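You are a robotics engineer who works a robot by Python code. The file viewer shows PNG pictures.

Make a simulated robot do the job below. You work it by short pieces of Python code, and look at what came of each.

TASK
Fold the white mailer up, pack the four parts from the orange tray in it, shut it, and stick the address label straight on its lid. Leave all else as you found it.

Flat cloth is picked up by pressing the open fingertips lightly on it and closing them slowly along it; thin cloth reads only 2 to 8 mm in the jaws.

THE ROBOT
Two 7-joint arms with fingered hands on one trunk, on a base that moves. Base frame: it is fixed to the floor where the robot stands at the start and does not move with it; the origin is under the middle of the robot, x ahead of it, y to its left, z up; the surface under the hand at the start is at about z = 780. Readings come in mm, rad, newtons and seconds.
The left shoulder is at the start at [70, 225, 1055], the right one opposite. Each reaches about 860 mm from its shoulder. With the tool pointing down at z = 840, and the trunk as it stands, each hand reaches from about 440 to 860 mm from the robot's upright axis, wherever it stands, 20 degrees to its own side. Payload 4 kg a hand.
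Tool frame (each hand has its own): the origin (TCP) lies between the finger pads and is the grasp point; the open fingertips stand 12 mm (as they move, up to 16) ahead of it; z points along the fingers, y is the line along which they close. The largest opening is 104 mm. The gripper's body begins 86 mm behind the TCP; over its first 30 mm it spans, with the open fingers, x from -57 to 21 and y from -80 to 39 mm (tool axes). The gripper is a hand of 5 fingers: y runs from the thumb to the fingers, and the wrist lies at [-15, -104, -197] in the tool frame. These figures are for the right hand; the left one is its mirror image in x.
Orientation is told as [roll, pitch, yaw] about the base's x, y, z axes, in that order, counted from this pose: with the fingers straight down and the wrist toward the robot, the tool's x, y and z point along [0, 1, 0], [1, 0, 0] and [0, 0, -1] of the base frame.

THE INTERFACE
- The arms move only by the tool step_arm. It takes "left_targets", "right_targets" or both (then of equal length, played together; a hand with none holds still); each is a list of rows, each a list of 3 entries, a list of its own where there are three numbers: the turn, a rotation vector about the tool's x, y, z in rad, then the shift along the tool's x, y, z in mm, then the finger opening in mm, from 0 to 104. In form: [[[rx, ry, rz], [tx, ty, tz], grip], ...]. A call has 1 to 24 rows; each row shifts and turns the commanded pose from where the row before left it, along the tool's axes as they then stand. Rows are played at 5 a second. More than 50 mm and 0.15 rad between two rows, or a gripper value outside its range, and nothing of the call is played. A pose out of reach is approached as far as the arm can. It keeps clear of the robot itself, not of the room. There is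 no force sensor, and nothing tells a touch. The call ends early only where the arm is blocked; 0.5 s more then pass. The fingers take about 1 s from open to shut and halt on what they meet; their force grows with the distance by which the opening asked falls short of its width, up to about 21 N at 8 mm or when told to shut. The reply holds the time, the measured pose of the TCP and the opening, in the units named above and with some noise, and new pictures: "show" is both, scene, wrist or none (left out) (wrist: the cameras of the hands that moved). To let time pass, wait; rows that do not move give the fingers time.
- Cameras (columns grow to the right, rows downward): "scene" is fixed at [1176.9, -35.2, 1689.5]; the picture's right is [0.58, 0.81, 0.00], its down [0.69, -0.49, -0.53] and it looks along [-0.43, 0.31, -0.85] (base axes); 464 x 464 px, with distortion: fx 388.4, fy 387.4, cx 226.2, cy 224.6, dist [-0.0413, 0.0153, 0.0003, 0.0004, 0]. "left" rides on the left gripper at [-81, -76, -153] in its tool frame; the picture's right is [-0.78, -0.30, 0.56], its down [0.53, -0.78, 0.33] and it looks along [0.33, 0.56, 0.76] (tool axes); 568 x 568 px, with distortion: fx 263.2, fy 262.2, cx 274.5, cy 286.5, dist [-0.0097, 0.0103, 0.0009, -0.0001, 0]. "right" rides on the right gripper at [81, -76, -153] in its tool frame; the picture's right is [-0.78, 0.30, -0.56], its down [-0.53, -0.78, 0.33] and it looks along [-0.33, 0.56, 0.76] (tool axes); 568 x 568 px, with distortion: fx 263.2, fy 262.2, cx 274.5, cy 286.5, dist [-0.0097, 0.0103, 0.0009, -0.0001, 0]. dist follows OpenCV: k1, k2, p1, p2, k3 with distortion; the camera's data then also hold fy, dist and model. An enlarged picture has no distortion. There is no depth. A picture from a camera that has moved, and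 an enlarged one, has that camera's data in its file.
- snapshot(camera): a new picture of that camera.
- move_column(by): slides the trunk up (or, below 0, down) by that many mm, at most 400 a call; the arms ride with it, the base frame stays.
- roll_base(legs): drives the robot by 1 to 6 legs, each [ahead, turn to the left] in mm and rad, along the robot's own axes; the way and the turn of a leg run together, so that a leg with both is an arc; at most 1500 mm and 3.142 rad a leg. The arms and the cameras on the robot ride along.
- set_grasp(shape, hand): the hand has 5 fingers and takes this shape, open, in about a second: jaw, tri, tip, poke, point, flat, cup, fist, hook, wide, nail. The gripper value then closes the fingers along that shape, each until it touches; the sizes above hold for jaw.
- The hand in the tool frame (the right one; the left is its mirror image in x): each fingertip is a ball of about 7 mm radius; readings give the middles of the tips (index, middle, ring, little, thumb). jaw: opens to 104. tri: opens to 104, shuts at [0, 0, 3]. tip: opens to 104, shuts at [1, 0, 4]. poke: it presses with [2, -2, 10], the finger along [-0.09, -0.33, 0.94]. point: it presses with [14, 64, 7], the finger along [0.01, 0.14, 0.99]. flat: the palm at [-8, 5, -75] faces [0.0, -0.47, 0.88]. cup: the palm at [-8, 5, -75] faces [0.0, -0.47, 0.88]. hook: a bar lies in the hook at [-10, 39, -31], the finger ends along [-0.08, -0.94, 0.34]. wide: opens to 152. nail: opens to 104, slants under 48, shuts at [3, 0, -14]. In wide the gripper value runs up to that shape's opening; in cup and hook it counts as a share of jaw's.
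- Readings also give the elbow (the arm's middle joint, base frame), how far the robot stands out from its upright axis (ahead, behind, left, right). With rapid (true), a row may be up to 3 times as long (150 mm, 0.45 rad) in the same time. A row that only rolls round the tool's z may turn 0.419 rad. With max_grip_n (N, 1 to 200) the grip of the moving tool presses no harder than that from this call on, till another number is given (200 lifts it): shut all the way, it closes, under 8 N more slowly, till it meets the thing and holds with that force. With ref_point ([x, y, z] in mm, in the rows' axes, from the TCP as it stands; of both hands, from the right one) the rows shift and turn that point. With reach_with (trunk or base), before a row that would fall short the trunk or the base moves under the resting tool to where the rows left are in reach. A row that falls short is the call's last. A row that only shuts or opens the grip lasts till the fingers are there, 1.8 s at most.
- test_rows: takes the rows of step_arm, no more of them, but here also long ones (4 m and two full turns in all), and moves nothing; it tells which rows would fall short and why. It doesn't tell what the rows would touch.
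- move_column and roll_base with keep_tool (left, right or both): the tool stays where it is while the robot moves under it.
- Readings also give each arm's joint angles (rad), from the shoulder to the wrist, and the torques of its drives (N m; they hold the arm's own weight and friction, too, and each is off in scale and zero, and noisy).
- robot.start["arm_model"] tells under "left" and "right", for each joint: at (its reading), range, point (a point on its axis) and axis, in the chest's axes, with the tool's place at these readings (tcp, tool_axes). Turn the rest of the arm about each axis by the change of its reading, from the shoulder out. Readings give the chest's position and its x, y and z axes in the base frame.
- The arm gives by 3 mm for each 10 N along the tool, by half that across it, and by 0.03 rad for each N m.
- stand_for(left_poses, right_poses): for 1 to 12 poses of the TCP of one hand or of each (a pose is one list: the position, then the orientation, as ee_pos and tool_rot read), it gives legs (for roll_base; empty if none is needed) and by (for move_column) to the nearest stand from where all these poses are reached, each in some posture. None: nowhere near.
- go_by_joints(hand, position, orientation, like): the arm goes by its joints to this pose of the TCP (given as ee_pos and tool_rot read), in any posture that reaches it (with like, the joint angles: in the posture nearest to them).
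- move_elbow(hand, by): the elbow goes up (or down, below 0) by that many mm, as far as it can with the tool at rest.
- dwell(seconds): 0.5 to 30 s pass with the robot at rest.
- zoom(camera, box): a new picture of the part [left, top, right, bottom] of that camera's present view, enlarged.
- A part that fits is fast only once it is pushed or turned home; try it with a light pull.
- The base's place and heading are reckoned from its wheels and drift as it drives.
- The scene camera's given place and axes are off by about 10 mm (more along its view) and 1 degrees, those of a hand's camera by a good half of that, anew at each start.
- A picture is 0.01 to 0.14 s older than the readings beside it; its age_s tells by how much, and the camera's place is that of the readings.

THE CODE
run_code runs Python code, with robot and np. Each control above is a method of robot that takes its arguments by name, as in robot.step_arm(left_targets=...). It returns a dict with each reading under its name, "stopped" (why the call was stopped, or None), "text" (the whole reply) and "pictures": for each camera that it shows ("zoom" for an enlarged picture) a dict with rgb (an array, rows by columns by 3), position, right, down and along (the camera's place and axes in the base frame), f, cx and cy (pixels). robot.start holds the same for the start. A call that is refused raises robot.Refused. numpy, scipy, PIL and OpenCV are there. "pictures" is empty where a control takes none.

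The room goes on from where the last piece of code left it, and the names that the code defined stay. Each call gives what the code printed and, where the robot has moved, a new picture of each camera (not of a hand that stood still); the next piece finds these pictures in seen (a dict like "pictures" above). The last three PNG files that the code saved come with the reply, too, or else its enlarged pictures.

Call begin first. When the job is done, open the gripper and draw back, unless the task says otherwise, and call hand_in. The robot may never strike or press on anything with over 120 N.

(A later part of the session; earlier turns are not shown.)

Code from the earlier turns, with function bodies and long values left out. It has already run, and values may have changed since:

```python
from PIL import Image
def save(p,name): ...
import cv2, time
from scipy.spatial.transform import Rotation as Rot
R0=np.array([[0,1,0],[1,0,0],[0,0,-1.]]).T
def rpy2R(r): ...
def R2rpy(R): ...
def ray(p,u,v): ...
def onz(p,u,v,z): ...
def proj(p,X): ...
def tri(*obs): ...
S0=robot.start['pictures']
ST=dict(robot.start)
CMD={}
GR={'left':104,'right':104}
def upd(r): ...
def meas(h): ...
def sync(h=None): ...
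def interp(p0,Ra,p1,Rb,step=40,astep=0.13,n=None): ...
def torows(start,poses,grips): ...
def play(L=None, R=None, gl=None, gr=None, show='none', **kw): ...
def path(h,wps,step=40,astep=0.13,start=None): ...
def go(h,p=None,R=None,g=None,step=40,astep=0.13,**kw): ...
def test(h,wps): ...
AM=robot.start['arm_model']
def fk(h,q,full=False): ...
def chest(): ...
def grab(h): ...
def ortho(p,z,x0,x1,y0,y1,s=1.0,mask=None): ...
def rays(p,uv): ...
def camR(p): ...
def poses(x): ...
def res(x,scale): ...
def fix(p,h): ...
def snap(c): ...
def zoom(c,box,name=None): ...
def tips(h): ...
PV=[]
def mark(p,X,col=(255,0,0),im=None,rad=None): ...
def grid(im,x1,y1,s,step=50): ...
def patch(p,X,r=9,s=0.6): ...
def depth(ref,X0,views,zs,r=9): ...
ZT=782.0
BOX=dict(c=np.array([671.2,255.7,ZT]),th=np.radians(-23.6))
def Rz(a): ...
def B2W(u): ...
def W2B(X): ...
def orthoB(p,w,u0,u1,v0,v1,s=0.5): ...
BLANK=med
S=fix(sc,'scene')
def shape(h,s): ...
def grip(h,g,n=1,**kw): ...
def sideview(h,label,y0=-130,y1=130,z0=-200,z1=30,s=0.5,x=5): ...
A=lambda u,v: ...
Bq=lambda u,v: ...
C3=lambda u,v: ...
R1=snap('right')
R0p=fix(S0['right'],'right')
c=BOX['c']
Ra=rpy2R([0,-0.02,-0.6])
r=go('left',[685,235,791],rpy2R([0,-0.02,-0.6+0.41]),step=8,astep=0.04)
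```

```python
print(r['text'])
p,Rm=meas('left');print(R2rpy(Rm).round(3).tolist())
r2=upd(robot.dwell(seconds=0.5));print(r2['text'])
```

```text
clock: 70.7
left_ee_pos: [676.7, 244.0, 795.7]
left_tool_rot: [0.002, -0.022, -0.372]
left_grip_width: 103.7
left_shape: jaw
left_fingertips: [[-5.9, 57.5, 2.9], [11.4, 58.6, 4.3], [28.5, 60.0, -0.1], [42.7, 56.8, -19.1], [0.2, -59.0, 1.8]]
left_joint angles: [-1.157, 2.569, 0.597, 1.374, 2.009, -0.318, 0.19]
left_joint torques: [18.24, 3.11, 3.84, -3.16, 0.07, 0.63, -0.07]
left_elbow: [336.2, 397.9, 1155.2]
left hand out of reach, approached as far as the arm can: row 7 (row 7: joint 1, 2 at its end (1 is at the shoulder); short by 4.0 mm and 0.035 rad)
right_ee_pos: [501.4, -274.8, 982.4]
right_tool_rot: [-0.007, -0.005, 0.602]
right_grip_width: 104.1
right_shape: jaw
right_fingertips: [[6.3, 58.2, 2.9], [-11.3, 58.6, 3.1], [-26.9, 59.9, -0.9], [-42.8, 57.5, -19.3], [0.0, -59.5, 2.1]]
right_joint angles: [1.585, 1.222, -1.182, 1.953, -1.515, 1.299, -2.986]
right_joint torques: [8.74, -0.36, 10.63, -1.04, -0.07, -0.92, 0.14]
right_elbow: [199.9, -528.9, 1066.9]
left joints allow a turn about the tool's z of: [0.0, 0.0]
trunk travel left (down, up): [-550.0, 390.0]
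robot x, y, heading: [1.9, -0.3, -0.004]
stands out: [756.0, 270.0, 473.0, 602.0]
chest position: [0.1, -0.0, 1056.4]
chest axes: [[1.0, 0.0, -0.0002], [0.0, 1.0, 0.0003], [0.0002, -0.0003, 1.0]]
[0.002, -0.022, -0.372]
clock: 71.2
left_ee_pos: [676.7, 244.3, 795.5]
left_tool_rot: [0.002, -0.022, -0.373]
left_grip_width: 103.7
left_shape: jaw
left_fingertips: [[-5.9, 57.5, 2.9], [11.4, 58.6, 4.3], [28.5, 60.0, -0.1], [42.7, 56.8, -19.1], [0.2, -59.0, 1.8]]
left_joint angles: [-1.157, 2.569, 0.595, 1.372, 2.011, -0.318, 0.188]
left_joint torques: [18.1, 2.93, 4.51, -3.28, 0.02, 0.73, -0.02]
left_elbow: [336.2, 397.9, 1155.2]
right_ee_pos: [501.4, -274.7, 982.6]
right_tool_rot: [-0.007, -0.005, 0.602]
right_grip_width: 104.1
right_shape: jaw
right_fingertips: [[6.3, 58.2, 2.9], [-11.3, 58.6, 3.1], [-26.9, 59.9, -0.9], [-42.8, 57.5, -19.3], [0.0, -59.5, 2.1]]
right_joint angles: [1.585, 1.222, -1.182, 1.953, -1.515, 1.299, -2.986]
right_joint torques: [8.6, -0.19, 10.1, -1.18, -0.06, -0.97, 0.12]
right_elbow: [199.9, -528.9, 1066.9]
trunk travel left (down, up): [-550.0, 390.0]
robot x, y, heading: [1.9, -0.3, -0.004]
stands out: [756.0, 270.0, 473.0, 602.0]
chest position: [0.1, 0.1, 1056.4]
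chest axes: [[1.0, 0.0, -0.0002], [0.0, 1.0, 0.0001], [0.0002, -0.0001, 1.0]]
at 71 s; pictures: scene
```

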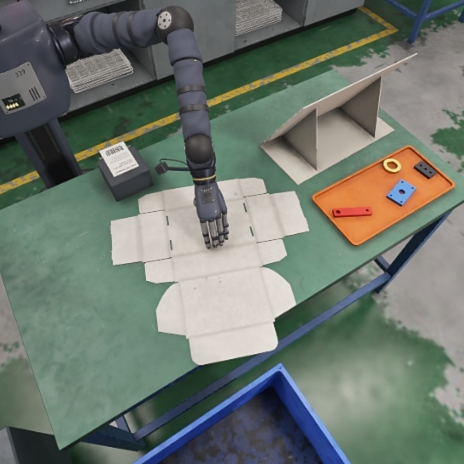

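```python
sync('left')
def play(L=None,R=None,gl=None,gr=None,show='none',quiet=False,**kw):
    P={};G={}
    for h,ps,g in(('left',L,gl),('right',R,gr)):
        if ps is not None: P[h]=list(ps);G[h]=g
    n=max(len(v) for v in P.values())
    for h in P:
        g=G[h]
        if g is None: g=GR[h]
        if np.isscalar(g): g=[g]*len(P[h])
        g=list(g)
        while len(P[h])<n: P[h].append(P[h][-1]);g.append(g[-1])
        G[h]=g
    for i in range(0,n,24):
        a={h+'_targets':torows(CMD[h],P[h][i:i+24],G[h][i:i+24]) for h in P}
        if i+24>=n and show!='none': a['show']=show
        r=upd(robot.step_arm(**a,**kw))
        for h in P: CMD[h]=P[h][i:i+24][-1];GR[h]=G[h][i:i+24][-1]
        odd=[l for l in r['text'].split('\n') if not any(l.startswith(k) for k in ('clock','left_','right_','trunk travel','robot x','stands out','chest','left joints allow','right joints allow'))]
        if odd: print('NOTE',odd)
        if r.get('stopped') or any('reach' in l or 'short' in l or 'block' in l for l in odd):
            for h in P: sync(h)
            raise RuntimeError('move cut short: %s %s'%(r.get('stopped'),[(h,ST[h+'_ee_pos'],ST[h+'_tool_rot']) for h in P]))
    for h in P:
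        p,Rm=meas(h)
        if not quiet: print(h,'pos',p,'err',p-P[h][-1][0],'aerr %.3f'%np.linalg.norm(Rot.from_matrix(Rm.T@P[h][-1][1]).as_rotvec()),'grip',ST[h+'_grip_width'],'q',np.round(ST[h+'_joint angles'],1))
    return r
try: go('left',meas('left')[0]+[-10,25,60],rpy2R([0,0,-0.55]),step=15)
except RuntimeError as e: print(e)
def jac(h,q):
    m=AM[h];T=np.eye(4);ax=[];pt=[]
    for i in range(7):
        a=np.array(m['axis'][i]);a=a/np.linalg.norm(a);p=np.array(m['point'][i])
        ax.append(T[:3,:3]@a);pt.append(T[:3,:3]@p+T[:3,3])
        t=q[i]-m['at'][i];K=np.array([[0,-a[2],a[1]],[a[2],0,-a[0]],[-a[1],a[0],0]]);Rm=np.eye(3)+np.sin(t)*K+(1-np.cos(t))*K@K
        Ti=np.eye(4);Ti[:3,:3]=Rm;Ti[:3,3]=p-Rm@p;T=T@Ti
    p=T[:3,:3]@np.array(m['tcp'])+T[:3,3];Rm=T[:3,:3]@np.array(m['tool_axes']).T
    ax=np.array(ax);pt=np.array(pt)
    return p,Rm,np.vstack([np.cross(ax,p-pt).T/200,ax.T]),pt
RNG=np.array(AM['left']['range'])
def ik(h,p,Rm,q0,ch=None,it=60,center=0.15):
    c,C=ch or chest();pl=C.T@(np.array(p,float)-c);Rl=C.T@Rm;q=np.array(q0,float);mid=RNG.mean(1);half=(RNG[:,1]-RNG[:,0])/2
    for k in range(it):
        a,A,J,pt=jac(h,q);e=np.r_[(pl-a)/200,Rot.from_matrix(Rl@A.T).as_rotvec()]
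        Ji=J.T@np.linalg.inv(J@J.T+1e-3*np.eye(6));g=-((q-mid)/half)**5
        dq=Ji@e+((np.eye(7)-Ji@J)@g*center if k<it-8 else 0);n=np.abs(dq).max()
        q=np.clip(q+dq*min(1,0.4/(n+1e-9)),RNG[:,0],RNG[:,1])
    a,A,J,pt=jac(h,q);e=np.linalg.norm(np.r_[(pl-a)/200,Rot.from_matrix(Rl@A.T).as_rotvec()])
    return q,e,np.minimum(q-RNG[:,0],RNG[:,1]-q).min(),c+C@pt[3]
for dz in (0,100,200):
  ch=(np.array([80,0,1055.+dz]),np.eye(3));print('dz',dz)
  for p,o in (([675,20,795],[0,0,-0.2]),([675,20,795],[0,0,-1.0]),([675,250,795],[0,0,-0.5]),([675,300,790],[0,0,-1.57]),([560,0,790],[0,0,0]),([760,150,850],[0,0,0]),([675,100,850],[-0.6,0,-1.57])):
    for q0 in ([0.5,0.7,-0.3,1.5,1.2,-1.0,0.3],):
        q,e,mg,el=ik('left',p,rpy2R(o),q0,ch);print(p,o,q,'e %.3f mg %.2f'%(e,mg),el)
```

```text
left pos [667.9 269.4 854.1] err [ 1.2  0.1 -1.4] aerr 0.006 grip 103.7 q [-1.2  2.4  0.8  1.3  2.1 -0.6 -0.2]
dz 0
[675, 20, 795] [0, 0, -0.2] [ 1.1  0.4 -1.2  1.7  0.6 -1.4  0.9] e 0.000 mg 0.58 [436.2 324.3 923.2]
[675, 20, 795] [0, 0, -1.0] [ 1.1  0.4 -1.   1.5  1.1 -1.2 -0.1] e 0.000 mg 0.81 [428.2 339.2 918.4]
[675, 250, 795] [0, 0, -0.5] [ 0.9  0.9 -0.7  1.7  1.1 -1.2  0.1] e 0.000 mg 0.81 [330.2 465.2 917.3]
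[675, 300, 790] [0, 0, -1.57] [ 1.1  0.8 -0.9  1.1  1.8 -1.6 -1.4] e 0.000 mg 0.45 [382.5 440.  960.8]
[560, 0, 790] [0, 0, 0] [ 1.2  0.4 -1.4  2.   0.6 -1.7  1.5] e 0.000 mg 0.28 [444.3 322.  940.6]
[760, 150, 850] [0, 0, 0] [ 1.2  0.5 -1.   1.4  0.8 -1.4  0.8] e 0.000 mg 0.61 [434.3 366.5 963.9]
[675, 100, 850] [-0.6, 0, -1.57] [ 1.4  0.1 -1.   0.2  1.7 -1.9 -1.1] e 0.038 mg 0.08 [ 478.7  228.3 1021.4]
dz 100
[675, 20, 795] [0, 0, -0.2] [ 0.8  0.3 -1.   1.5  0.4 -1.3  0.8] e 0.000 mg 0.69 [392.9 302.2 944.8]
[675, 20, 795] [0, 0, -1.0] [ 0.9  0.3 -1.   1.4  1.  -1.1 -0.2] e 0.000 mg 0.75 [400.6 321.9 962.8]
[675, 250, 795] [0, 0, -0.5] [ 0.6  0.8 -0.7  1.6  1.  -1.1 -0. ] e 0.000 mg 0.93 [309.5 442.6 964.4]
[675, 300, 790] [0, 0, -1.57] [ 1.   0.7 -0.8  0.9  1.6 -1.5 -1.5] e 0.000 mg 0.52 [ 380.4  413.6 1011.9]
[560, 0, 790] [0, 0, 0] [ 0.6  0.2 -1.   1.9  0.1 -1.7  1.1] e 0.000 mg 0.35 [338.6 286.1 890.7]
[760, 150, 850] [0, 0, 0] [ 1.   0.4 -0.9  1.4  0.5 -1.3  0.7] e 0.000 mg 0.73 [410.6 348.3 993.6]
[675, 100, 850] [-0.6, 0, -1.57] [ 1.2  0.1 -0.9  0.4  1.6 -1.8 -1.1] e 0.148 mg 0.18 [ 463.   255.4 1053.6]
dz 200
[675, 20, 795] [0, 0, -0.2] [ 0.7  0.2 -1.   1.3  0.2 -1.1  0.7] e 0.000 mg 0.61 [ 357.   275.9 1002.5]
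[675, 20, 795] [0, 0, -1.0] [ 0.8  0.3 -0.9  1.1  1.  -0.9 -0.4] e 0.000 mg 0.66 [ 378.9  293.8 1026.9]
[675, 250, 795] [0, 0, -0.5] [ 0.5  0.6 -0.6  1.4  0.9 -0.9 -0.2] e 0.000 mg 1.03 [ 297.2  410.1 1024.4]
[675, 300, 790] [0, 0, -1.57] [ 0.9  0.5 -0.7  0.5  1.5 -1.4 -1.8] e 0.000 mg 0.48 [ 397.7  359.1 1082.5]
[560, 0, 790] [0, 0, 0] [ 0.4  0.2 -1.   1.7 -0.1 -1.4  1. ] e 0.000 mg 0.58 [277.4 267.2 953.1]
[760, 150, 850] [0, 0, 0] [ 0.8  0.3 -0.8  1.2  0.4 -1.1  0.7] e 0.000 mg 0.74 [ 386.9  320.9 1045.6]
[675, 100, 850] [-0.6, 0, -1.57] [ 1.1  0.1 -0.8  0.4  1.5 -1.7 -1.2] e 0.286 mg 0.28 [ 445.1  254.4 1109.3]
at 73 s; pictures: scene, left
```

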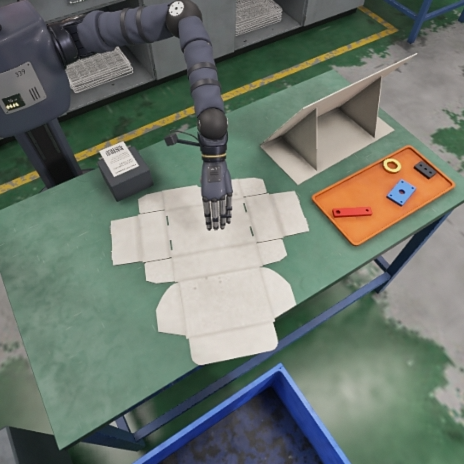

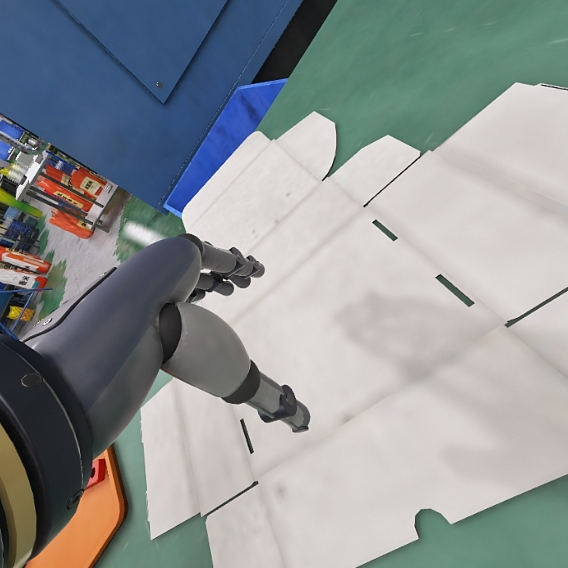

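```python
def col(by,**kw):
    r=upd(robot.move_column(by=float(by),**kw));sync();print('chest',ST['chest position']);return r
def joints(h,p,Rm,q0=None):
    if q0 is None: q0=[0.6,0.6,-0.7,1.5,0.9,-1.1,0.2] if h=='left' else QR0
    q,e,mg,el=ik(h,p,Rm,q0);print('ik',q,'e %.3f mg %.2f'%(e,mg),el)
    r=upd(robot.go_by_joints(hand=h,position=[float(a) for a in p],orientation=[float(a) for a in R2rpy(Rm)],like=[float(a) for a in q]))
    CMD[h]=(np.array(p,float),Rm);print(h,meas(h)[0],np.round(ST[h+'_joint angles'],2),ST[h+'_elbow']);return r
col(100)
go('left',[560,330,1080],rpy2R([0,0,-0.6]))
for q0 in ([0.6,0.6,-0.7,1.5,0.9,-1.1,0.2],[0.6,0.6,0.7,1.5,-0.9,-1.1,0.2],[0.6,0.6,-0.7,1.5,-2,1.1,-2]):
    print(ik('right',[520,-250,1050],rpy2R([0,0,0.5]),q0))
print(ik('left',[520,250,1050],rpy2R([0,0,-0.5]),[0.6,0.6,-0.7,1.5,0.9,-1.1,0.2]))
```

```text
chest [-0.1, -0.8, 1152.7]
left pos [ 557.9  329.5 1081. ] err [-2.1 -0.5  1. ] aerr 0.009 grip 103.7 q [-0.7  2.1  0.8  1.6  2.1 -0.9 -0.2]
(array([ 1.3,  1.1, -0.9,  2. ,  1.4, -1.4,  0.3]), np.float64(1.1816226049156836e-15), np.float64(0.5473645764022252), array([ 233.1, -509.5, 1116.8]))
(array([ 1.1,  1. , -0.7,  2. ,  1.3, -1.5,  0.3]), np.float64(1.690095350665244e-15), np.float64(0.5078252943211545), array([ 243.6, -497.8, 1087.3]))
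(array([ 1.5,  1.1, -1.2,  2. , -1.7,  1.3, -2.8]), np.float64(6.165364230815265e-16), np.float64(0.1911591575764895), array([ 222.8, -517.4, 1149.5]))
(array([ 1.3,  1.1, -0.9,  2. ,  1.4, -1.4,  0.3]), np.float64(5.215490953732113e-16), np.float64(0.5468188811493366), array([ 233.5,  509.9, 1116.9]))
at 76 s; pictures: scene, right, left
```

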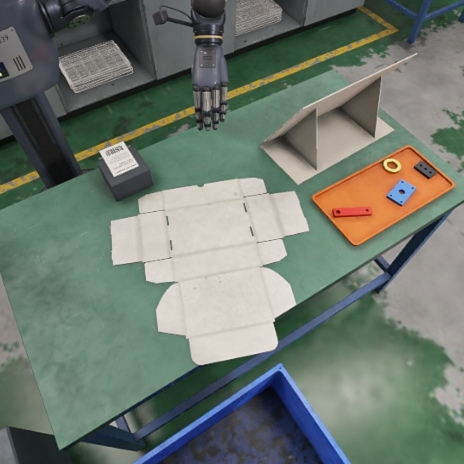

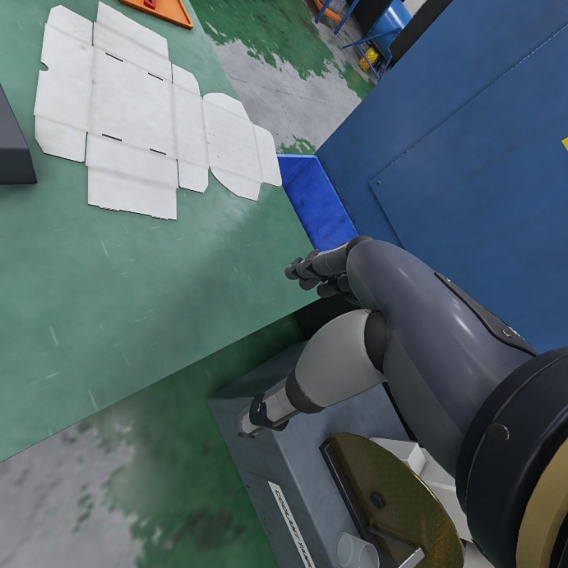

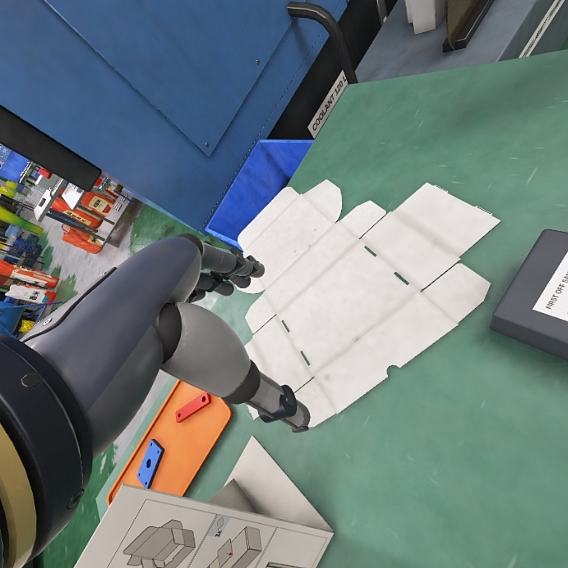

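```python
QR0=[0.6,0.6,-0.7,1.5,0.9,-1.1,0.2]
joints('left',[560,280,1050],rpy2R([0,0,-0.5]))
joints('right',[540,-250,1050],rpy2R([0,0,0.5]))
r=upd(robot.roll_base(legs=[[100,0]]));sync();print(r['text'])
```

```text
ik [ 1.3  1.  -0.9  1.8  1.4 -1.4  0.2] e 0.000 mg 0.63 [ 244.6  502.8 1114.1]
left [ 560.9  279.4 1049. ] [ 1.2  1.  -0.8  1.8  1.4 -1.4  0.2] [247.7, 503.2, 1109.9]
ik [ 1.3  1.  -0.9  1.9  1.4 -1.4  0.3] e 0.000 mg 0.62 [ 246.5 -502.8 1117.4]
right [ 541.6 -249.3 1049.4] [ 1.3  1.  -0.9  1.9  1.4 -1.4  0.3] [247.3, -502.2, 1112.9]
clock: 87.8
left_ee_pos: [659.6, 277.9, 1051.0]
left_tool_rot: [-0.001, 0.0, -0.501]
left_grip_width: 103.7
left_shape: jaw
left_fingertips: [[-5.9, 57.5, 2.9], [11.4, 58.6, 4.3], [28.5, 60.0, -0.1], [42.7, 56.8, -19.1], [0.2, -59.0, 1.8]]
left_joint angles: [1.262, 1.04, -0.864, 1.785, 1.398, -1.391, 0.161]
left_joint torques: [13.46, 3.27, 5.96, 0.85, -0.19, 0.76, 0.0]
left_elbow: [348.3, 501.4, 1112.4]
right_ee_pos: [640.3, -251.0, 1051.1]
right_tool_rot: [0.001, 0.003, 0.501]
right_grip_width: 104.1
right_shape: jaw
right_fingertips: [[6.3, 58.2, 2.9], [-11.3, 58.6, 3.1], [-26.9, 59.9, -0.9], [-42.8, 57.5, -19.3], [0.0, -59.5, 2.1]]
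right_joint angles: [1.285, 1.037, -0.901, 1.894, 1.379, -1.396, 0.278]
right_joint torques: [10.02, 1.83, 10.17, -0.12, -0.24, 1.24, 0.1]
right_elbow: [349.4, -500.8, 1114.3]
trunk travel left (down, up): [-649.0, 291.0]
robot x, y, heading: [101.3, 4.7, -0.002]
stands out: [640.0, 270.0, 580.0, 580.0]
chest position: [100.6, 0.5, 1154.5]
chest axes: [[1.0, -0.0004, 0.0009], [0.0004, 1.0, 0.0], [-0.0009, 0.0, 1.0]]
at 88 s; pictures: scene, right, left
```

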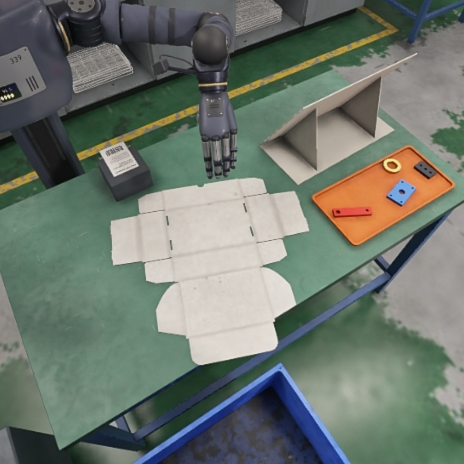

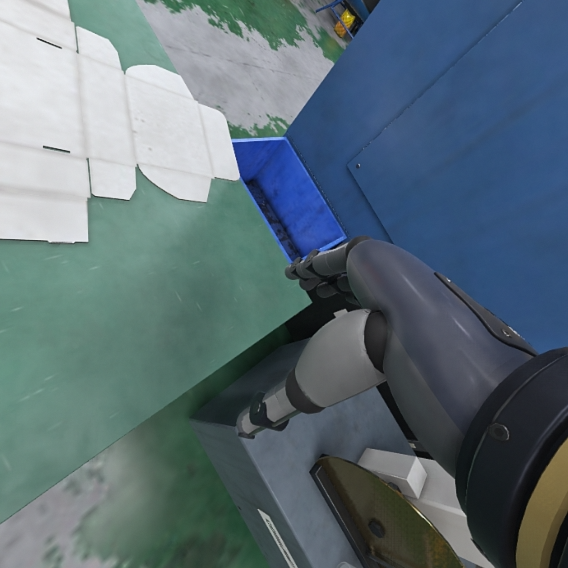

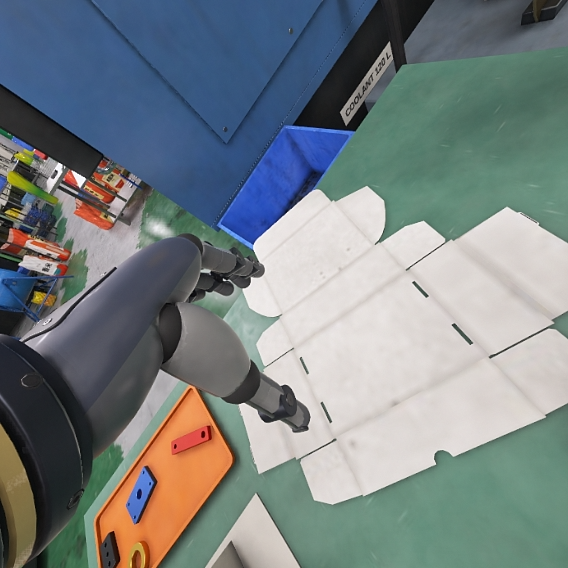

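```python
def mir(poly,s): return [(u,v*s) for u,v in poly]
PAN={}
PAN['base']=(None,None,None,[(-76,-120),(76,-120),(76,120),(-76,120)])
PAN['F']=('base',(-76,0),(0,1,0),[(-76,-115.5),(-149,-115.5),(-149,-10),(-139,0),(-149,10),(-149,115.5),(-76,115.5)])
PAN['B']=('base',(76,0),(0,-1,0),[(76,-115.5),(150,-115.5),(150,115.5),(76,115.5)])
PAN['lid']=('B',(150,0),(0,-1,0),[(150,-107),(298.5,-107),(298.5,107),(150,107)])
PAN['tuck']=('lid',(298.5,0),(0,-1,0),[(298.5,-102),(350,-102),(361,-96),(365,-85),(365,85),(361,96),(350,102),(298.5,102)])
for s,n in((1,'L'),(-1,'R')):
    ax=(s,0,0)
    PAN['eF'+n]=('F',(0,115.5*s),ax,mir([(-80,115.5),(-80,184),(-83,187),(-131,187),(-144,162),(-147,115.5)],s))
    PAN['eB'+n]=('B',(0,115.5*s),ax,mir([(80,115.5),(80,184),(83,187),(131,187),(144,162),(147,115.5)],s))
    PAN['o'+n]=('base',(0,120*s),ax,mir([(-77,120),(-77,191),(77,191),(77,120)],s))
    PAN['s'+n]=('o'+n,(0,191*s),ax,mir([(-73,191),(-73,200),(73,200),(73,191)],s))
    PAN['i'+n]=('s'+n,(0,200*s),ax,mir([(-73,200),(-70.5,268.5),(-54,268.5),(-53,271.5),(-27,271.5),(-26,268.5),(26,268.5),(27,271.5),(53,271.5),(54,268.5),(70.5,268.5),(73,200)],s))
    PAN['d'+n]=('lid',(0,107*s),ax,mir([(152,107),(153,118),(160,132),(175,146),(215,171),(269,171),(291,107)],s))
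ANG={k:0. for k in PAN}
def panT(n,ang=None):
    ang=ANG if ang is None else ang
    par,pt,ax,_=PAN[n]
    if par is None: return np.eye(4)
    p=np.array([pt[0],pt[1],1.5]);Rm=Rot.from_rotvec(np.array(ax,float)*np.radians(ang[n])).as_matrix();T=np.eye(4);T[:3,:3]=Rm;T[:3,3]=p-Rm@p
    return panT(par,ang)@T
def panpt(n,uv,w=1.5,ang=None):
    T=panT(n,ang);uv=np.atleast_2d(np.array(uv,float));P=np.c_[uv,np.full(len(uv),w)];return P@T[:3,:3].T+T[:3,3]
def overlay(p,ang=None,w=3,im=None,only=None,col=(255,0,0)):
    im=p['rgb'].copy() if im is None else im
    for n in (only or PAN):
        P=B2W(panpt(n,PAN[n][3],w,ang));Q=np.roll(P,-1,0)
        for a,b in zip(P,Q):
            X=a+(b-a)*np.linspace(0,1,6)[:,None]
            c=X-p['position'];dep=c@p['along']
            if dep.min()<20 or (np.abs(c@p['right'])/dep).max()>2 or (np.abs(c@p['down'])/dep).max()>2: continue
            cv2.polylines(im,[np.round(proj(p,X)*16).astype(np.int32)],False,col,1,cv2.LINE_AA,4)
    return im
TM=np.clip((BLANK[::2,::2,0].astype(np.float32)-110)/80,0,1)
def fitflat(p,show=False):
    for it in range(3):
        im,m=orthoB(p,3,-170,380,-290,290,1.0);g=np.clip((im[...,0].astype(np.float32)-110)/70,0,1)
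        m=cv2.erode(m,np.ones((7,7),np.uint8));m[:90]=0;m[520:]=0
        W=np.eye(2,3,dtype=np.float32)
        for bl in (21,5):
            cc,W=cv2.findTransformECC(TM,g,W,cv2.MOTION_EUCLIDEAN,(3,60,1e-6),m,bl)
        f=lambda u,v:(lambda q:B2W([380-q[1],290-q[0],0]))(W@[290-v,380-u,1])
        c0=f(0,0);d=f(100,0)-c0;BOX['c']=c0;BOX['th']=float(np.arctan2(d[1],d[0]))
    print(p['cam'],'cc %.2f'%cc,BOX['c'],'%.2f'%np.degrees(BOX['th']))
def zbox(cam,X,rad,name=None):
    p=snap(cam) if cam!='scene' else S
    uv=proj(p,X)[0];r=rad*p['f']/((np.array(X)-p['position'])@p['along']);W=p['rgb'].shape[0];r=min(r,W/2)
    u=np.clip(uv[0],r,W-r);v=np.clip(uv[1],r,W-r)
    return zoom(cam,[u-r,v-r,u+r,v+r],name)
for cam in('scene','left','right'):
    p=snap(cam);fitflat(p)
```

```text
scene cc 0.96 [669.7 255.2 782. ] -23.51
left cc 1.00 [671.6 255.9 782. ] -23.58
right cc 0.97 [670.7 256.  782. ] -23.45
at 88 s; pictures: none, as the robot has not moved
```

```python
c=BOX['c'].copy();Ra=rpy2R([0,-0.02,-0.6])
play(L=path('left',[([c[0],c[1],860],Ra),([c[0],c[1],805],Ra)]))
go('left',[c[0],c[1],792],step=5)
go('left',[c[0]+10,c[1]-25,792],step=5)
print(ST['left_fingertips'],ST['left_joint torques'])
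fitflat(snap('right'))
```

```text
left pos [671.3 258.3 803.2] err [ 0.6  2.3 -1.8] aerr 0.007 grip 103.7 q [ 0.8  1.  -1.   1.7  1.2 -0.8  0. ]
left pos [671.4 257.7 792.3] err [0.7 1.7 0.3] aerr 0.008 grip 103.8 q [ 0.8  1.  -1.   1.7  1.2 -0.8 -0. ]
left pos [681.7 236.  793.8] err [1.  5.  1.8] aerr 0.013 grip 103.7 q [ 0.8  0.9 -1.   1.6  1.1 -0.8  0. ]
[[-5.9, 57.5, 2.9], [10.9, 57.4, 4.8], [28.5, 60.0, -0.1], [42.7, 56.8, -19.1], [0.0, -59.1, 1.9]] [11.7, 3.74, 4.54, 3.41, 0.28, 0.76, -0.1]
right cc 0.82 [670.8 255.7 782. ] -23.54
at 92 s; pictures: scene, left
```

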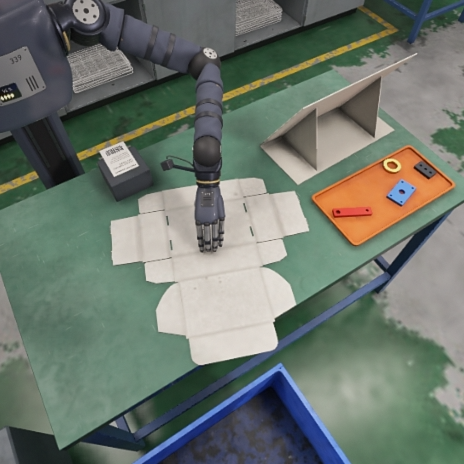

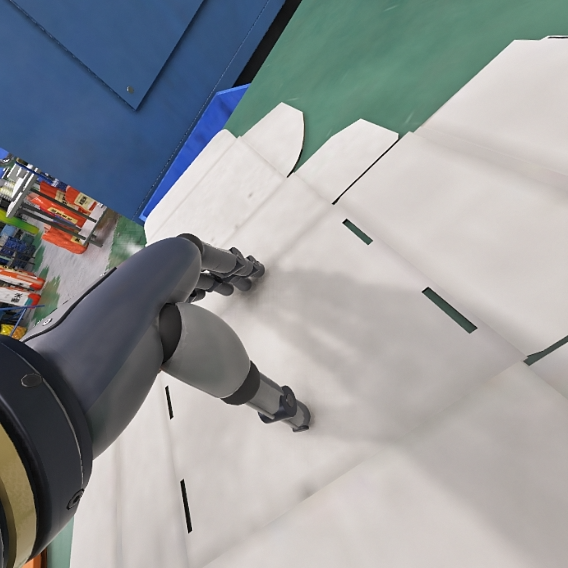

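```python
def tq(h,n=3):
    T=[]
    for i in range(n):
        r=upd(robot.snapshot(camera='scene')) if False else upd(robot.dwell(seconds=0.5));T.append(ST[h+'_joint torques'])
    return np.mean(T,0)
def force(h,dt):
    _,_,J,_=jac(h,ST[h+'_joint angles']);Jv=J[:3]*0.2
    return np.linalg.lstsq(Jv.T,dt,rcond=None)[0]   # force exerted by the hand
p=CMD['left'][0].copy()
go('left',[p[0],p[1],805],step=5);t0=tq('left',2)
for z in (796,793,790,787):
    go('left',[p[0],p[1],z],step=5);print(force('left',tq('left',2)-t0),ST['left_fingertips'])
go('left',[p[0]+10,p[1]-25,787],step=5);print(force('left',tq('left',2)-t0),ST['left_fingertips'])
fitflat(snap('right'))
```

```text
left pos [681.4 231.7 802.5] err [ 0.7  0.7 -2.5] aerr 0.003 grip 101.7 q [ 0.8  0.9 -1.   1.6  1.1 -0.9  0. ]
left pos [682.4 233.4 794.2] err [ 1.7  2.4 -1.8] aerr 0.004 grip 101.7 q [ 0.8  0.9 -1.   1.6  1.1 -0.9  0. ]
[-2.1  1.1  1.5] [[-5.9, 57.5, 2.9], [11.6, 60.2, 3.4], [28.5, 60.0, -0.1], [42.7, 56.8, -19.1], [-0.2, -60.3, 0.6]]
left pos [682.2 232.9 792.7] err [ 1.5  1.9 -0.3] aerr 0.004 grip 101.6 q [ 0.8  0.9 -1.   1.6  1.1 -0.9  0. ]
[-2.5  1.5 -0.8] [[-5.9, 57.5, 2.9], [11.2, 58.9, 4.0], [28.5, 60.0, -0.1], [42.7, 56.8, -19.1], [-0.2, -60.3, 0.6]]
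left pos [682.2 232.4 792.8] err [1.5 1.4 2.8] aerr 0.010 grip 96.1 q [ 0.8  0.9 -1.   1.6  1.1 -0.8  0. ]
[ 0.4 -0.2 -6.4] [[-5.9, 57.5, 2.9], [11.2, 58.9, 4.0], [28.5, 60.0, -0.1], [42.7, 56.8, -19.1], [-0.7, -57.9, 1.1]]
left pos [682.  233.1 792.5] err [1.3 2.1 5.5] aerr 0.009 grip 93.5 q [ 0.8  0.9 -1.   1.6  1.1 -0.8  0. ]
[-1.3  0.1 -8.4] [[-5.9, 57.5, 2.9], [11.4, 58.8, 4.7], [28.5, 60.0, -0.1], [42.7, 56.8, -19.1], [0.0, -57.8, 1.1]]
left pos [692.3 209.9 792.4] err [1.6 3.9 5.4] aerr 0.015 grip 95.4 q [ 0.8  0.8 -1.   1.6  1.1 -0.9  0.1]
[-0.7 -4.6 -9.9] [[-5.9, 57.5, 2.9], [11.2, 59.3, 4.6], [28.5, 60.0, -0.1], [42.7, 56.8, -19.1], [0.8, -58.9, 0.9]]
right cc 0.75 [671.4 255.  782. ] -23.60
at 107 s; pictures: scene, left
```

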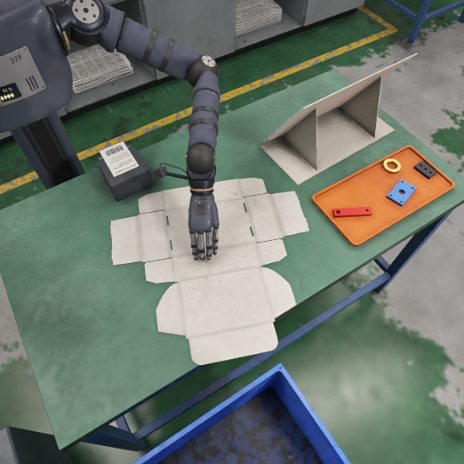

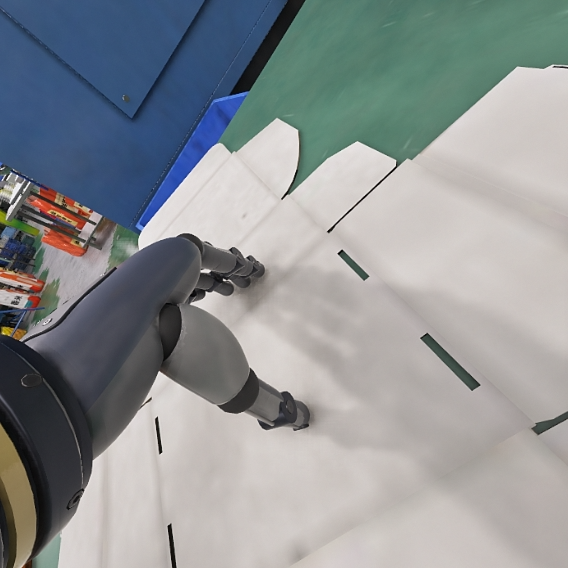

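```python
p=CMD['left'][0].copy()
go('left',[p[0],p[1],850],step=15)
shape('left','flat');print(ST['left_fingertips'])
def tool_for(h,X,Rm,off):  # TCP such that tool-frame offset 'off' lies at X
    return np.array(X,float)-Rm@np.array(off,float)
Ra=rpy2R([0,-0.25,-0.6]);off=np.array(ST['left_fingertips'][1])
X=BOX['c']+[0,0,0]
go('left',tool_for('left',X+[0,0,50],Ra,off),Ra);print(tips('left'))
go('left',tool_for('left',X+[0,0,16],Ra,off),Ra,step=10);t0=tq('left',2)
for z in (10,6,2):
    go('left',tool_for('left',X+[0,0,z],Ra,off),step=5);print(force('left',tq('left',2)-t0),tips('left')[:3,2])
go('left',tool_for('left',X+[10,-25,2],Ra,off),step=5);print(force('left',tq('left',2)-t0),tips('left')[:3,2])
fitflat(snap('right'))
```

```text
left pos [692.3 206.3 849.5] err [ 1.6  0.3 -0.5] aerr 0.002 grip 103.9 q [ 0.9  0.9 -1.   1.7  1.1 -1.   0.1]
[[-10.4, 93.0, -20.7], [11.4, 104.9, -16.6], [31.9, 95.1, -21.3], [52.8, 73.9, -32.3], [-47.2, 53.2, -45.5]]
left pos [585.1 301.7 792.1] err [0.7 1.1 2.1] aerr 0.004 grip 0.0 q [ 0.5  1.3 -1.   1.9  1.2 -0.3 -0. ]
[[649.3 245.1 835.2]
 [671.6 255.1 836.7]
 [678.1 278.6 839.6]
 [667.8 311.7 842.7]
 [597.9 243.  852.5]]
left pos [583.9 301.4 755.6] err [-0.5  0.8 -0.4] aerr 0.002 grip 0.0 q [ 0.5  1.3 -1.   1.9  1.2 -0.2 -0. ]
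left pos [585.8 302.1 749.4] err [ 1.4  1.5 -0.6] aerr 0.002 grip 0.0 q [ 0.4  1.3 -1.   1.8  1.2 -0.2 -0.1]
[-0.2 -0.1 -0.5] [792.4 793.9 796.9]
left pos [586.5 300.1 745.9] err [ 2.1 -0.5 -0.1] aerr 0.004 grip 0.0 q [ 0.4  1.3 -1.   1.8  1.2 -0.2 -0.1]
[ 1.2 -0.9 -1.4] [789.  790.1 793.1]
left pos [585.4 302.  742.1] err [1.  1.4 0.1] aerr 0.004 grip 0.0 q [ 0.4  1.3 -1.   1.8  1.2 -0.2 -0.1]
[ 2.2 -1.1 -3.6] [790.1 788.6 789.5]
left pos [595.  277.  744.1] err [0.6 1.4 2.1] aerr 0.011 grip 0.0 q [ 0.4  1.2 -1.   1.8  1.  -0.3  0.1]
[ 1.9 -2.7 -4.2] [792.8 789.6 792.2]
right cc 0.92 [672.5 255.2 782. ] -23.53
at 123 s; pictures: scene, left
```

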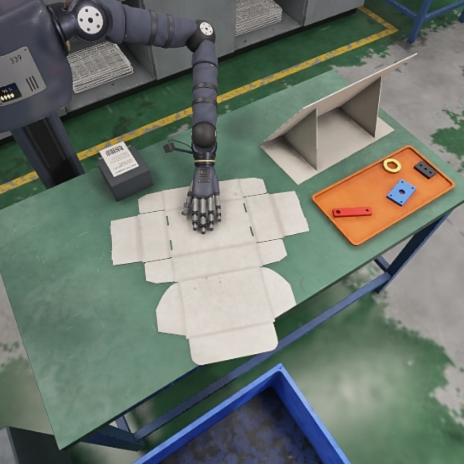

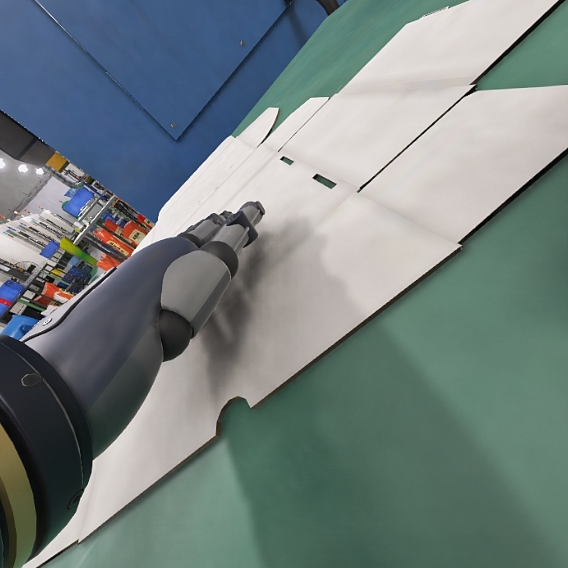

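```python
p=CMD['left'][0].copy()
go('left',p+[0,0,70],step=20)
go('left',B2W([-130,50,90]),rpy2R([0,0,BOX['th']]))
shape('left','nail');grip('left',46,2);print(ST['left_fingertips'])
a=zbox('left',tips('left')[4],25);b=zbox('left',tips('left')[0],30)
Image.fromarray(np.hstack([(255*(mark(q,tips('left')[[0,4]],rad=7)/255.)**0.6).astype(np.uint8) for q in (a,b)])).save('a.png')
```

```text
left pos [596.5 277.4 810.9] err [ 2.1  1.8 -1.1] aerr 0.007 grip 0.0 q [ 0.5  1.3 -0.9  2.   1.1 -0.4  0.1]
left pos [575.3 353.  871.1] err [ 2.   0.1 -0.9] aerr 0.006 grip 0.0 q [ 0.6  1.5 -0.8  2.   1.3 -0.8  0.2]
left pos [575.2 352.7 870.8] err [ 1.9 -0.2 -1.2] aerr 0.006 grip 47.0 q [ 0.6  1.5 -0.8  2.   1.3 -0.8  0.2]
[[-1.6, 30.3, -14.0], [8.8, -3.8, -47.9], [24.7, -7.3, -55.7], [36.3, -7.3, -61.7], [-1.4, -30.2, -14.2]]
at 128 s; pictures: scene, left, a.png
```

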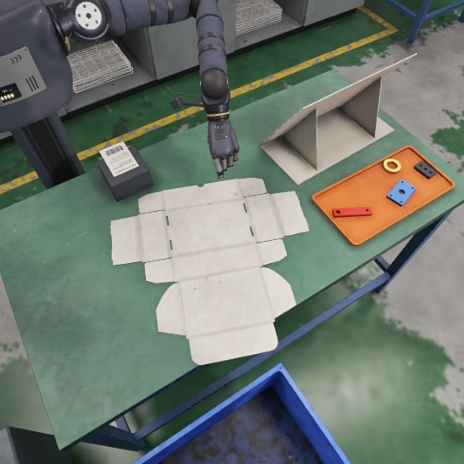

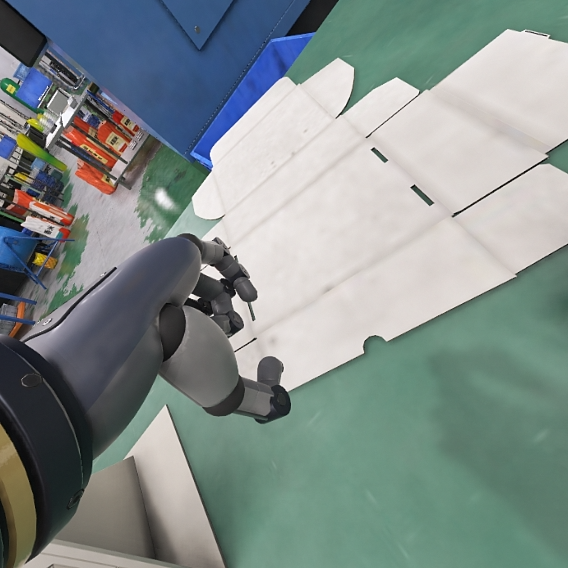

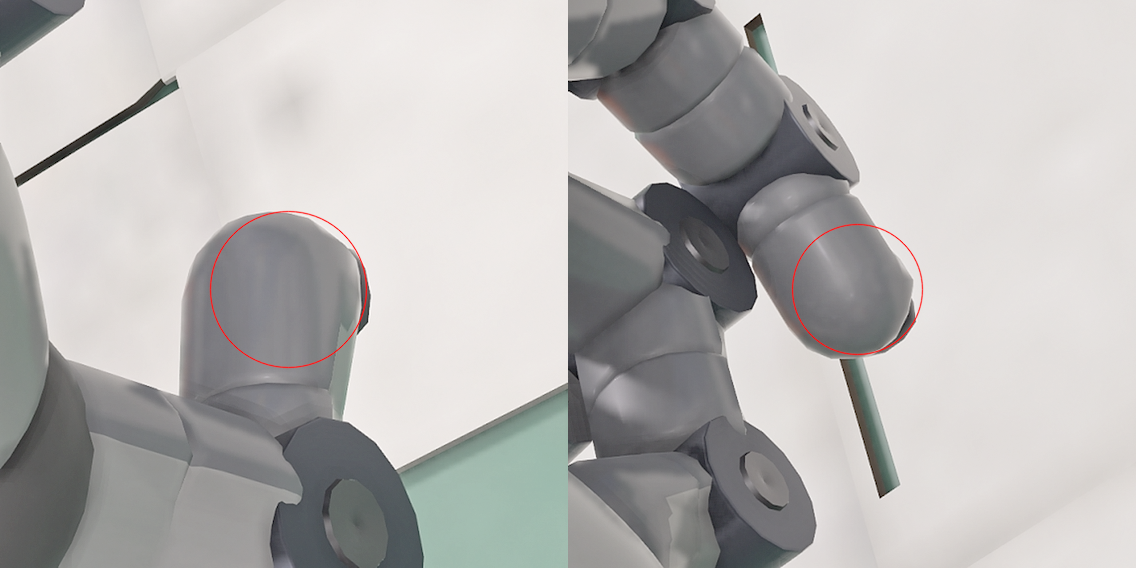

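```python
def chain(pts,r):
    out=[];pts=np.array(pts,float);r=np.broadcast_to(r,len(pts))
    for i in range(len(pts)-1):
        n=max(2,int(np.linalg.norm(pts[i+1]-pts[i])/6))
        for t in np.linspace(0,1,n): out.append(np.r_[pts[i]+(pts[i+1]-pts[i])*t,r[i]+(r[i+1]-r[i])*t])
    return np.array(out)
MCP=[(8,30,-82),(-10,36,-80),(-28,30,-82),(-45,22,-88)];CMC=(8,-28,-98)
CURL=[[(-10,32,-29),(-9,3,-31),(-8,-4,-47)],[(-27,28,-35),(-26,0,-38),(-25,-7,-55)],[(-41,18,-47),(-38,-4,-47),(-36,-8,-62)]]
HS={
'jaw104':[[(7,45,-38),(6,53,-14),(6,58,3)],[(-10,63,-42),(-10,65,-15),(-11,59,4)],[(-28,55,-42),(-28,60,-17),(-28,60,0)],[(-44,48,-56),(-43,55,-35),(-43,57,-19)],[(5,-41,-52),(2,-54,-21),(0,-60,2)]],
'jaw0':[[(7,17,-36),(7,9,-11),(7,4,4)],[(-10,32,-30),(-11,18,-5),(-11,3,4)],[(-28,24,-35),(-27,14,-12),(-27,5,0)],[(-44,20,-47),(-43,13,-27),(-43,6,-13)],[(5,-27,-47),(2,-15,-17),(0,-6,3)]],
'nail48':[[(4,57,-43),(2,47,-20),(1,31,-14)]]+CURL+[[(5,-44,-52),(2,-53,-22),(1,-31,-14)]],
'nail0':[[(6,38,-35),(5,22,-15),(4,5,-13)]]+CURL+[[(5,-40,-50),(3,-29,-21),(2,-7,-14)]],
'tip104':[[(4,44,-36),(2,52,-12),(1,56,2)]]+CURL+[[(5,-42,-52),(2,-55,-19),(0,-58,3)]],
'tip0':[[(5,17,-36),(3,9,-11),(1,5,4)]]+CURL+[[(5,-27,-47),(2,-15,-17),(0,-6,3)]],
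'point':[[(11,53,-41),(13,62,-17),(14,64,0)]]+CURL+[[(15,-11,-62),(18,17,-36),(20,33,-27)]],
'poke':[[(5,17,-35),(3,9,-11),(2,5,4)]]+CURL+[[(10,-38,-51),(12,-14,-27),(13,1,-39)]],
'flat':[[(9,66,-52),(10,84,-34),(10,94,-22)],[(-11,72,-48),(-11,92,-28),(-11,102,-15)],[(-30,66,-52),(-31,84,-33),(-32,94,-20)],[(-50,50,-62),(-53,63,-44),(-55,70,-30)],[(28,0,-68),(38,31,-52),(45,54,-46)]],
}
def handS(name,h):
    f=HS[name];P={}
    for i,n in enumerate(['index','middle','ring','little']): P[n]=chain([MCP[i]]+f[i],[9,8,7.5,6.5])
    P['thumb']=chain([CMC]+f[4],[15,12,8,7])
    P['palm']=np.vstack([chain([(x0,-45,-120),m],[20,11]) for x0,m in zip((0,-10,-20,-30),MCP)])
    P['wrist']=chain([(-15,-66,-146),(-15,-104,-197)],[38,45])
    P['cam']=chain([(81,-76,-153),(30,-85,-170)],[22,10])
    if h=='left': P={k:v*[-1,1,1,1] for k,v in P.items()}
    return P
def handW(name,h,p,Rm): return {k:np.c_[p+v[:,:3]@Rm.T,v[:,3]] for k,v in handS(name,h).items()}
def polyd(Q,poly):
    poly=np.array(poly,float);A=poly;Bv=np.roll(poly,-1,0)-A
    d=Q[:,None,:]-A[None];t=np.clip((d*Bv).sum(2)/(Bv*Bv).sum(1),0,1);dd=np.linalg.norm(d-t[...,None]*Bv,axis=2).min(1)
    y=Q[:,1:2];cr=((A[:,1]>y)!=(A[:,1]+Bv[:,1]>y))&(Q[:,0:1]<A[:,0]+(y-A[:,1])*Bv[:,0]/np.where(Bv[:,1]==0,1e-9,Bv[:,1]))
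    return np.where(cr.sum(1)%2==1,0,dd)
def clear(name,h,p,Rm,ang=None,thr=6,skip=()):
    H=handW(name,h,p,Rm);out=[];Ts={n:np.linalg.inv(panT(n,ang)) for n in PAN}
    for k,v in H.items():
        Bp=W2B(v[:,:3]);d=(Bp[:,2]-v[:,3]).min()
        if d<thr: out.append((k,'table',round(d)))
        for n in PAN:
            if n in skip: continue
            Q=Bp@Ts[n][:3,:3].T+Ts[n][:3,3];d=(np.hypot(polyd(Q[:,:2],PAN[n][3]),Q[:,2]-1.5)-1.5-v[:,3]).min()
            if d<thr: out.append((k,n,round(d)))
        if 'DISP' in globals():
            d=(np.linalg.norm(np.maximum(0,np.maximum(DISP[0]-v[:,:3],v[:,:3]-DISP[1])),axis=1)-v[:,3]).min()
            if d<thr+10: out.append((k,'DISP',round(d)))
    return out
DISP=np.array([[305,82,780],[456,208,858.]])
def hh(nl,Pl,nr,Pr):
    A=handW(nl,'left',*Pl);Bh=handW(nr,'right',*Pr);best=(1e9,)
    for k,a in A.items():
        for l,b in Bh.items():
            d=(np.linalg.norm(a[:,None,:3]-b[None,:,:3],axis=2)-a[:,None,3]-b[None,:,3]).min()
            if d<best[0]: best=(round(d),k,l)
    return best
def RB(yaw=0,pitch=0,roll=0):
    # hand heading yaw (deg, box frame); pitch>0 lifts the finger side (fingers point forward); roll about the heading
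    return Rz(BOX['th']+np.radians(yaw))@Rot.from_euler('x',np.radians(roll)).as_matrix()@Rot.from_euler('y',-np.radians(pitch)).as_matrix()@R0
def at(h,uvw,Rm,off):
    off=np.array(off,float)*([-1,1,1] if h=='left' else 1);return (B2W(uvw)-Rm@off,Rm)
POKE=(2,4.7,4);THN=(1.2,-30.5,-14)
fitflat(snap('left'))
Ph=at('right',[50,-80,8],RB(55),POKE)
print(ik('right',*Ph,ST['right_joint angles']))
for a in (0,45,90,130):
    ang=dict(ANG,F=a);t=np.radians(a-6)
    Pl=at('left',[-76-68*np.cos(t),60,max(8,68*np.sin(t))],RB(0,8),THN)
    print(a,hh('nail48',Pl,'poke',Ph),clear('nail48','left',*Pl,ang),clear('poke','right',*Ph,ang),ik('left',*Pl,ST['left_joint angles'])[1:3])
```

```text
left cc 0.97 [672.6 255.2 782. ] -23.76
(array([ 1.1, -0.1, -1.4,  1.2,  0.6, -1. ,  0.7]), np.float64(1.6776375275521495e-15), np.float64(0.34632977060439785), array([ 464.2, -187.5, 1004.7]))
0 (126, 'cam', 'cam') [('thumb', 'table', 1), ('thumb', 'F', -2)] [('index', 'table', 2), ('index', 'base', -2)] (np.float64(9.702476283487924e-16), np.float64(0.6538281706708426))
45 (111, 'cam', 'cam') [('thumb', 'F', 0)] [('index', 'table', 2), ('index', 'base', -2)] (np.float64(1.1908930090874573e-15), np.float64(0.6245860384091388))
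90 (79, 'cam', 'cam') [('thumb', 'F', -1)] [('index', 'table', 2), ('index', 'base', -2)] (np.float64(8.795397395499796e-16), np.float64(0.698138820205001))
130 (50, 'cam', 'cam') [('thumb', 'F', -2)] [('index', 'table', 2), ('index', 'base', -2)] (np.float64(8.799411404266224e-16), np.float64(0.839816203292217))
at 128 s; pictures: none, as the robot has not moved
```

```python
shape('right','poke')
P1=at('right',[50,-80,90],RB(55),POKE);P2=at('right',[50,-80,20],RB(55),POKE)
play(R=path('right',[([620,0,960],RB(55)),P1,P2]))
t0=tq('right',2)
for w in (12,9,6,4):
    go('right',*at('right',[50,-80,w],RB(55),POKE),step=5,quiet=True);print(w,W2B(tips('right')[0]),force('right',tq('right',1)-t0))
RN=RB(0,8)
go('left',*at('left',[-168,60,25],RN,THN));t0=tq('left',2)
for w in (12,9,7,5):
    go('left',*at('left',[-168,60,w],RN,THN),step=5,quiet=True);print(w,W2B(tips('left')[4]),W2B(tips('left')[0]),force('left',tq('left',1)-t0))
zbox('left',tips('left')[4],40,'a.png')
```

```text
right pos [684.8 158.  804.8] err [ 1.6  0.3 -1.2] aerr 0.001 grip 0.1 q [ 1.2 -0.  -1.5  1.2  0.7 -1.   0.8]
12 [ 42.5 -92.1  15.1] [ 1.6  1.9 -1.8]
9 [ 41.7 -90.2  13. ] [ 0.4  1.3 -1.6]
6 [ 41.7 -91.5  11.2] [ 0.3  0.7 -1.2]
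4 [ 41.7 -91.1   9.6] [-0.3  1.3 -3.9]
left pos [572.7 367.  796.3] err [-0.2  1.  -1.1] aerr 0.004 grip 44.4 q [ 0.4  1.5 -0.9  1.9  1.1 -0.4  0.2]
12 [-168.5   61.6   11. ] [-108.6   61.5   19.3] [-0.6 -0.2  0.3]
9 [-168.    61.2    7.7] [-108.1   61.    16. ] [-1.4 -0.5  0.4]
7 [-169.2   60.     6.6] [-109.2   59.8   14.9] [-2.  -0.5  0.7]
5 [-168.8   62.7    6.1] [-108.4   61.    14.3] [-0.6 -0.6 -2.3]
at 148 s; pictures: scene, right, left, a.png
```

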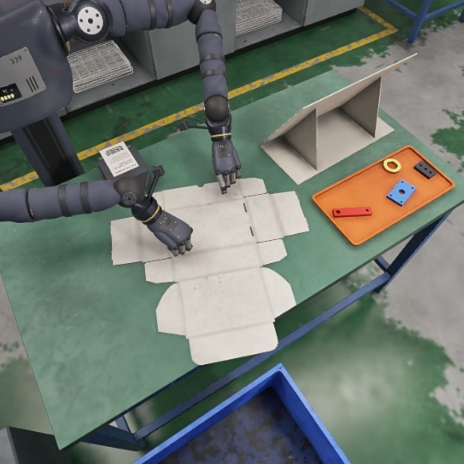

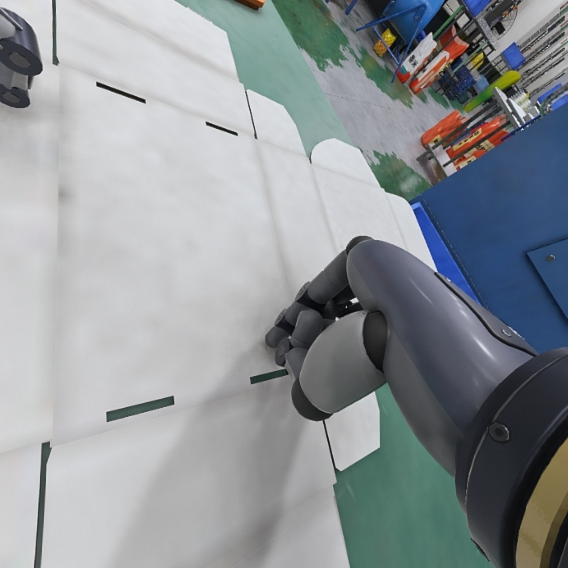

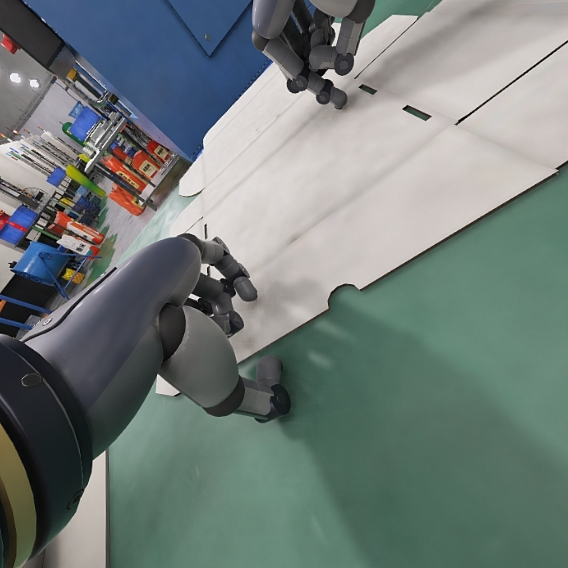

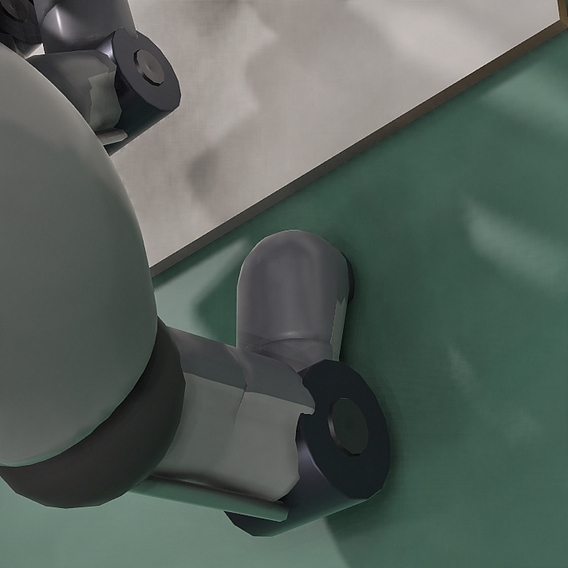

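```python
print(ST['right_fingertips'])
go('right',*at('right',[50,-80,1],RB(55),POKE),step=5,quiet=True);print(W2B(tips('right')[0]),ST['right_fingertips'][0])
ims=[]
for u in (-158,-154,-150,-146):
    go('left',*at('left',[u,60,4.5],RN,THN),step=3,quiet=True);print(u,W2B(tips('left')[4]),W2B(tips('left')[0]),force('left',tq('left',1)-t0))
    ims.append(zbox('left',tips('left')[4],40)['rgb'])
Image.fromarray(np.vstack([np.hstack(ims[:2]),np.hstack(ims[2:])])).save('a.png')
```

```text
[[3.2, -3.5, -0.8], [-9.2, -4.1, -47.4], [-25.6, -7.0, -56.7], [-36.4, -8.4, -62.6], [6.3, -3.9, -40.9]]
[ 43.1 -86.3   9. ] [3.7, -6.4, 0.3]
-158 [-161.    58.2    7. ] [-99.1  59.   15.3] [ 3.3 -1.  -5.1]
-154 [-156.5   59.3    7. ] [-95.4  59.5  14.2] [ 5.1 -1.7 -6.5]
-150 [-153.9   63.2    6.7] [-92.7  61.9  14.6] [ 3.8 -3.8 -2.1]
-146 [-149.4   60.9    5. ] [-89.   60.3  13.2] [ 6.8 -6.9 -4.9]
at 155 s; pictures: scene, left, a.png
```

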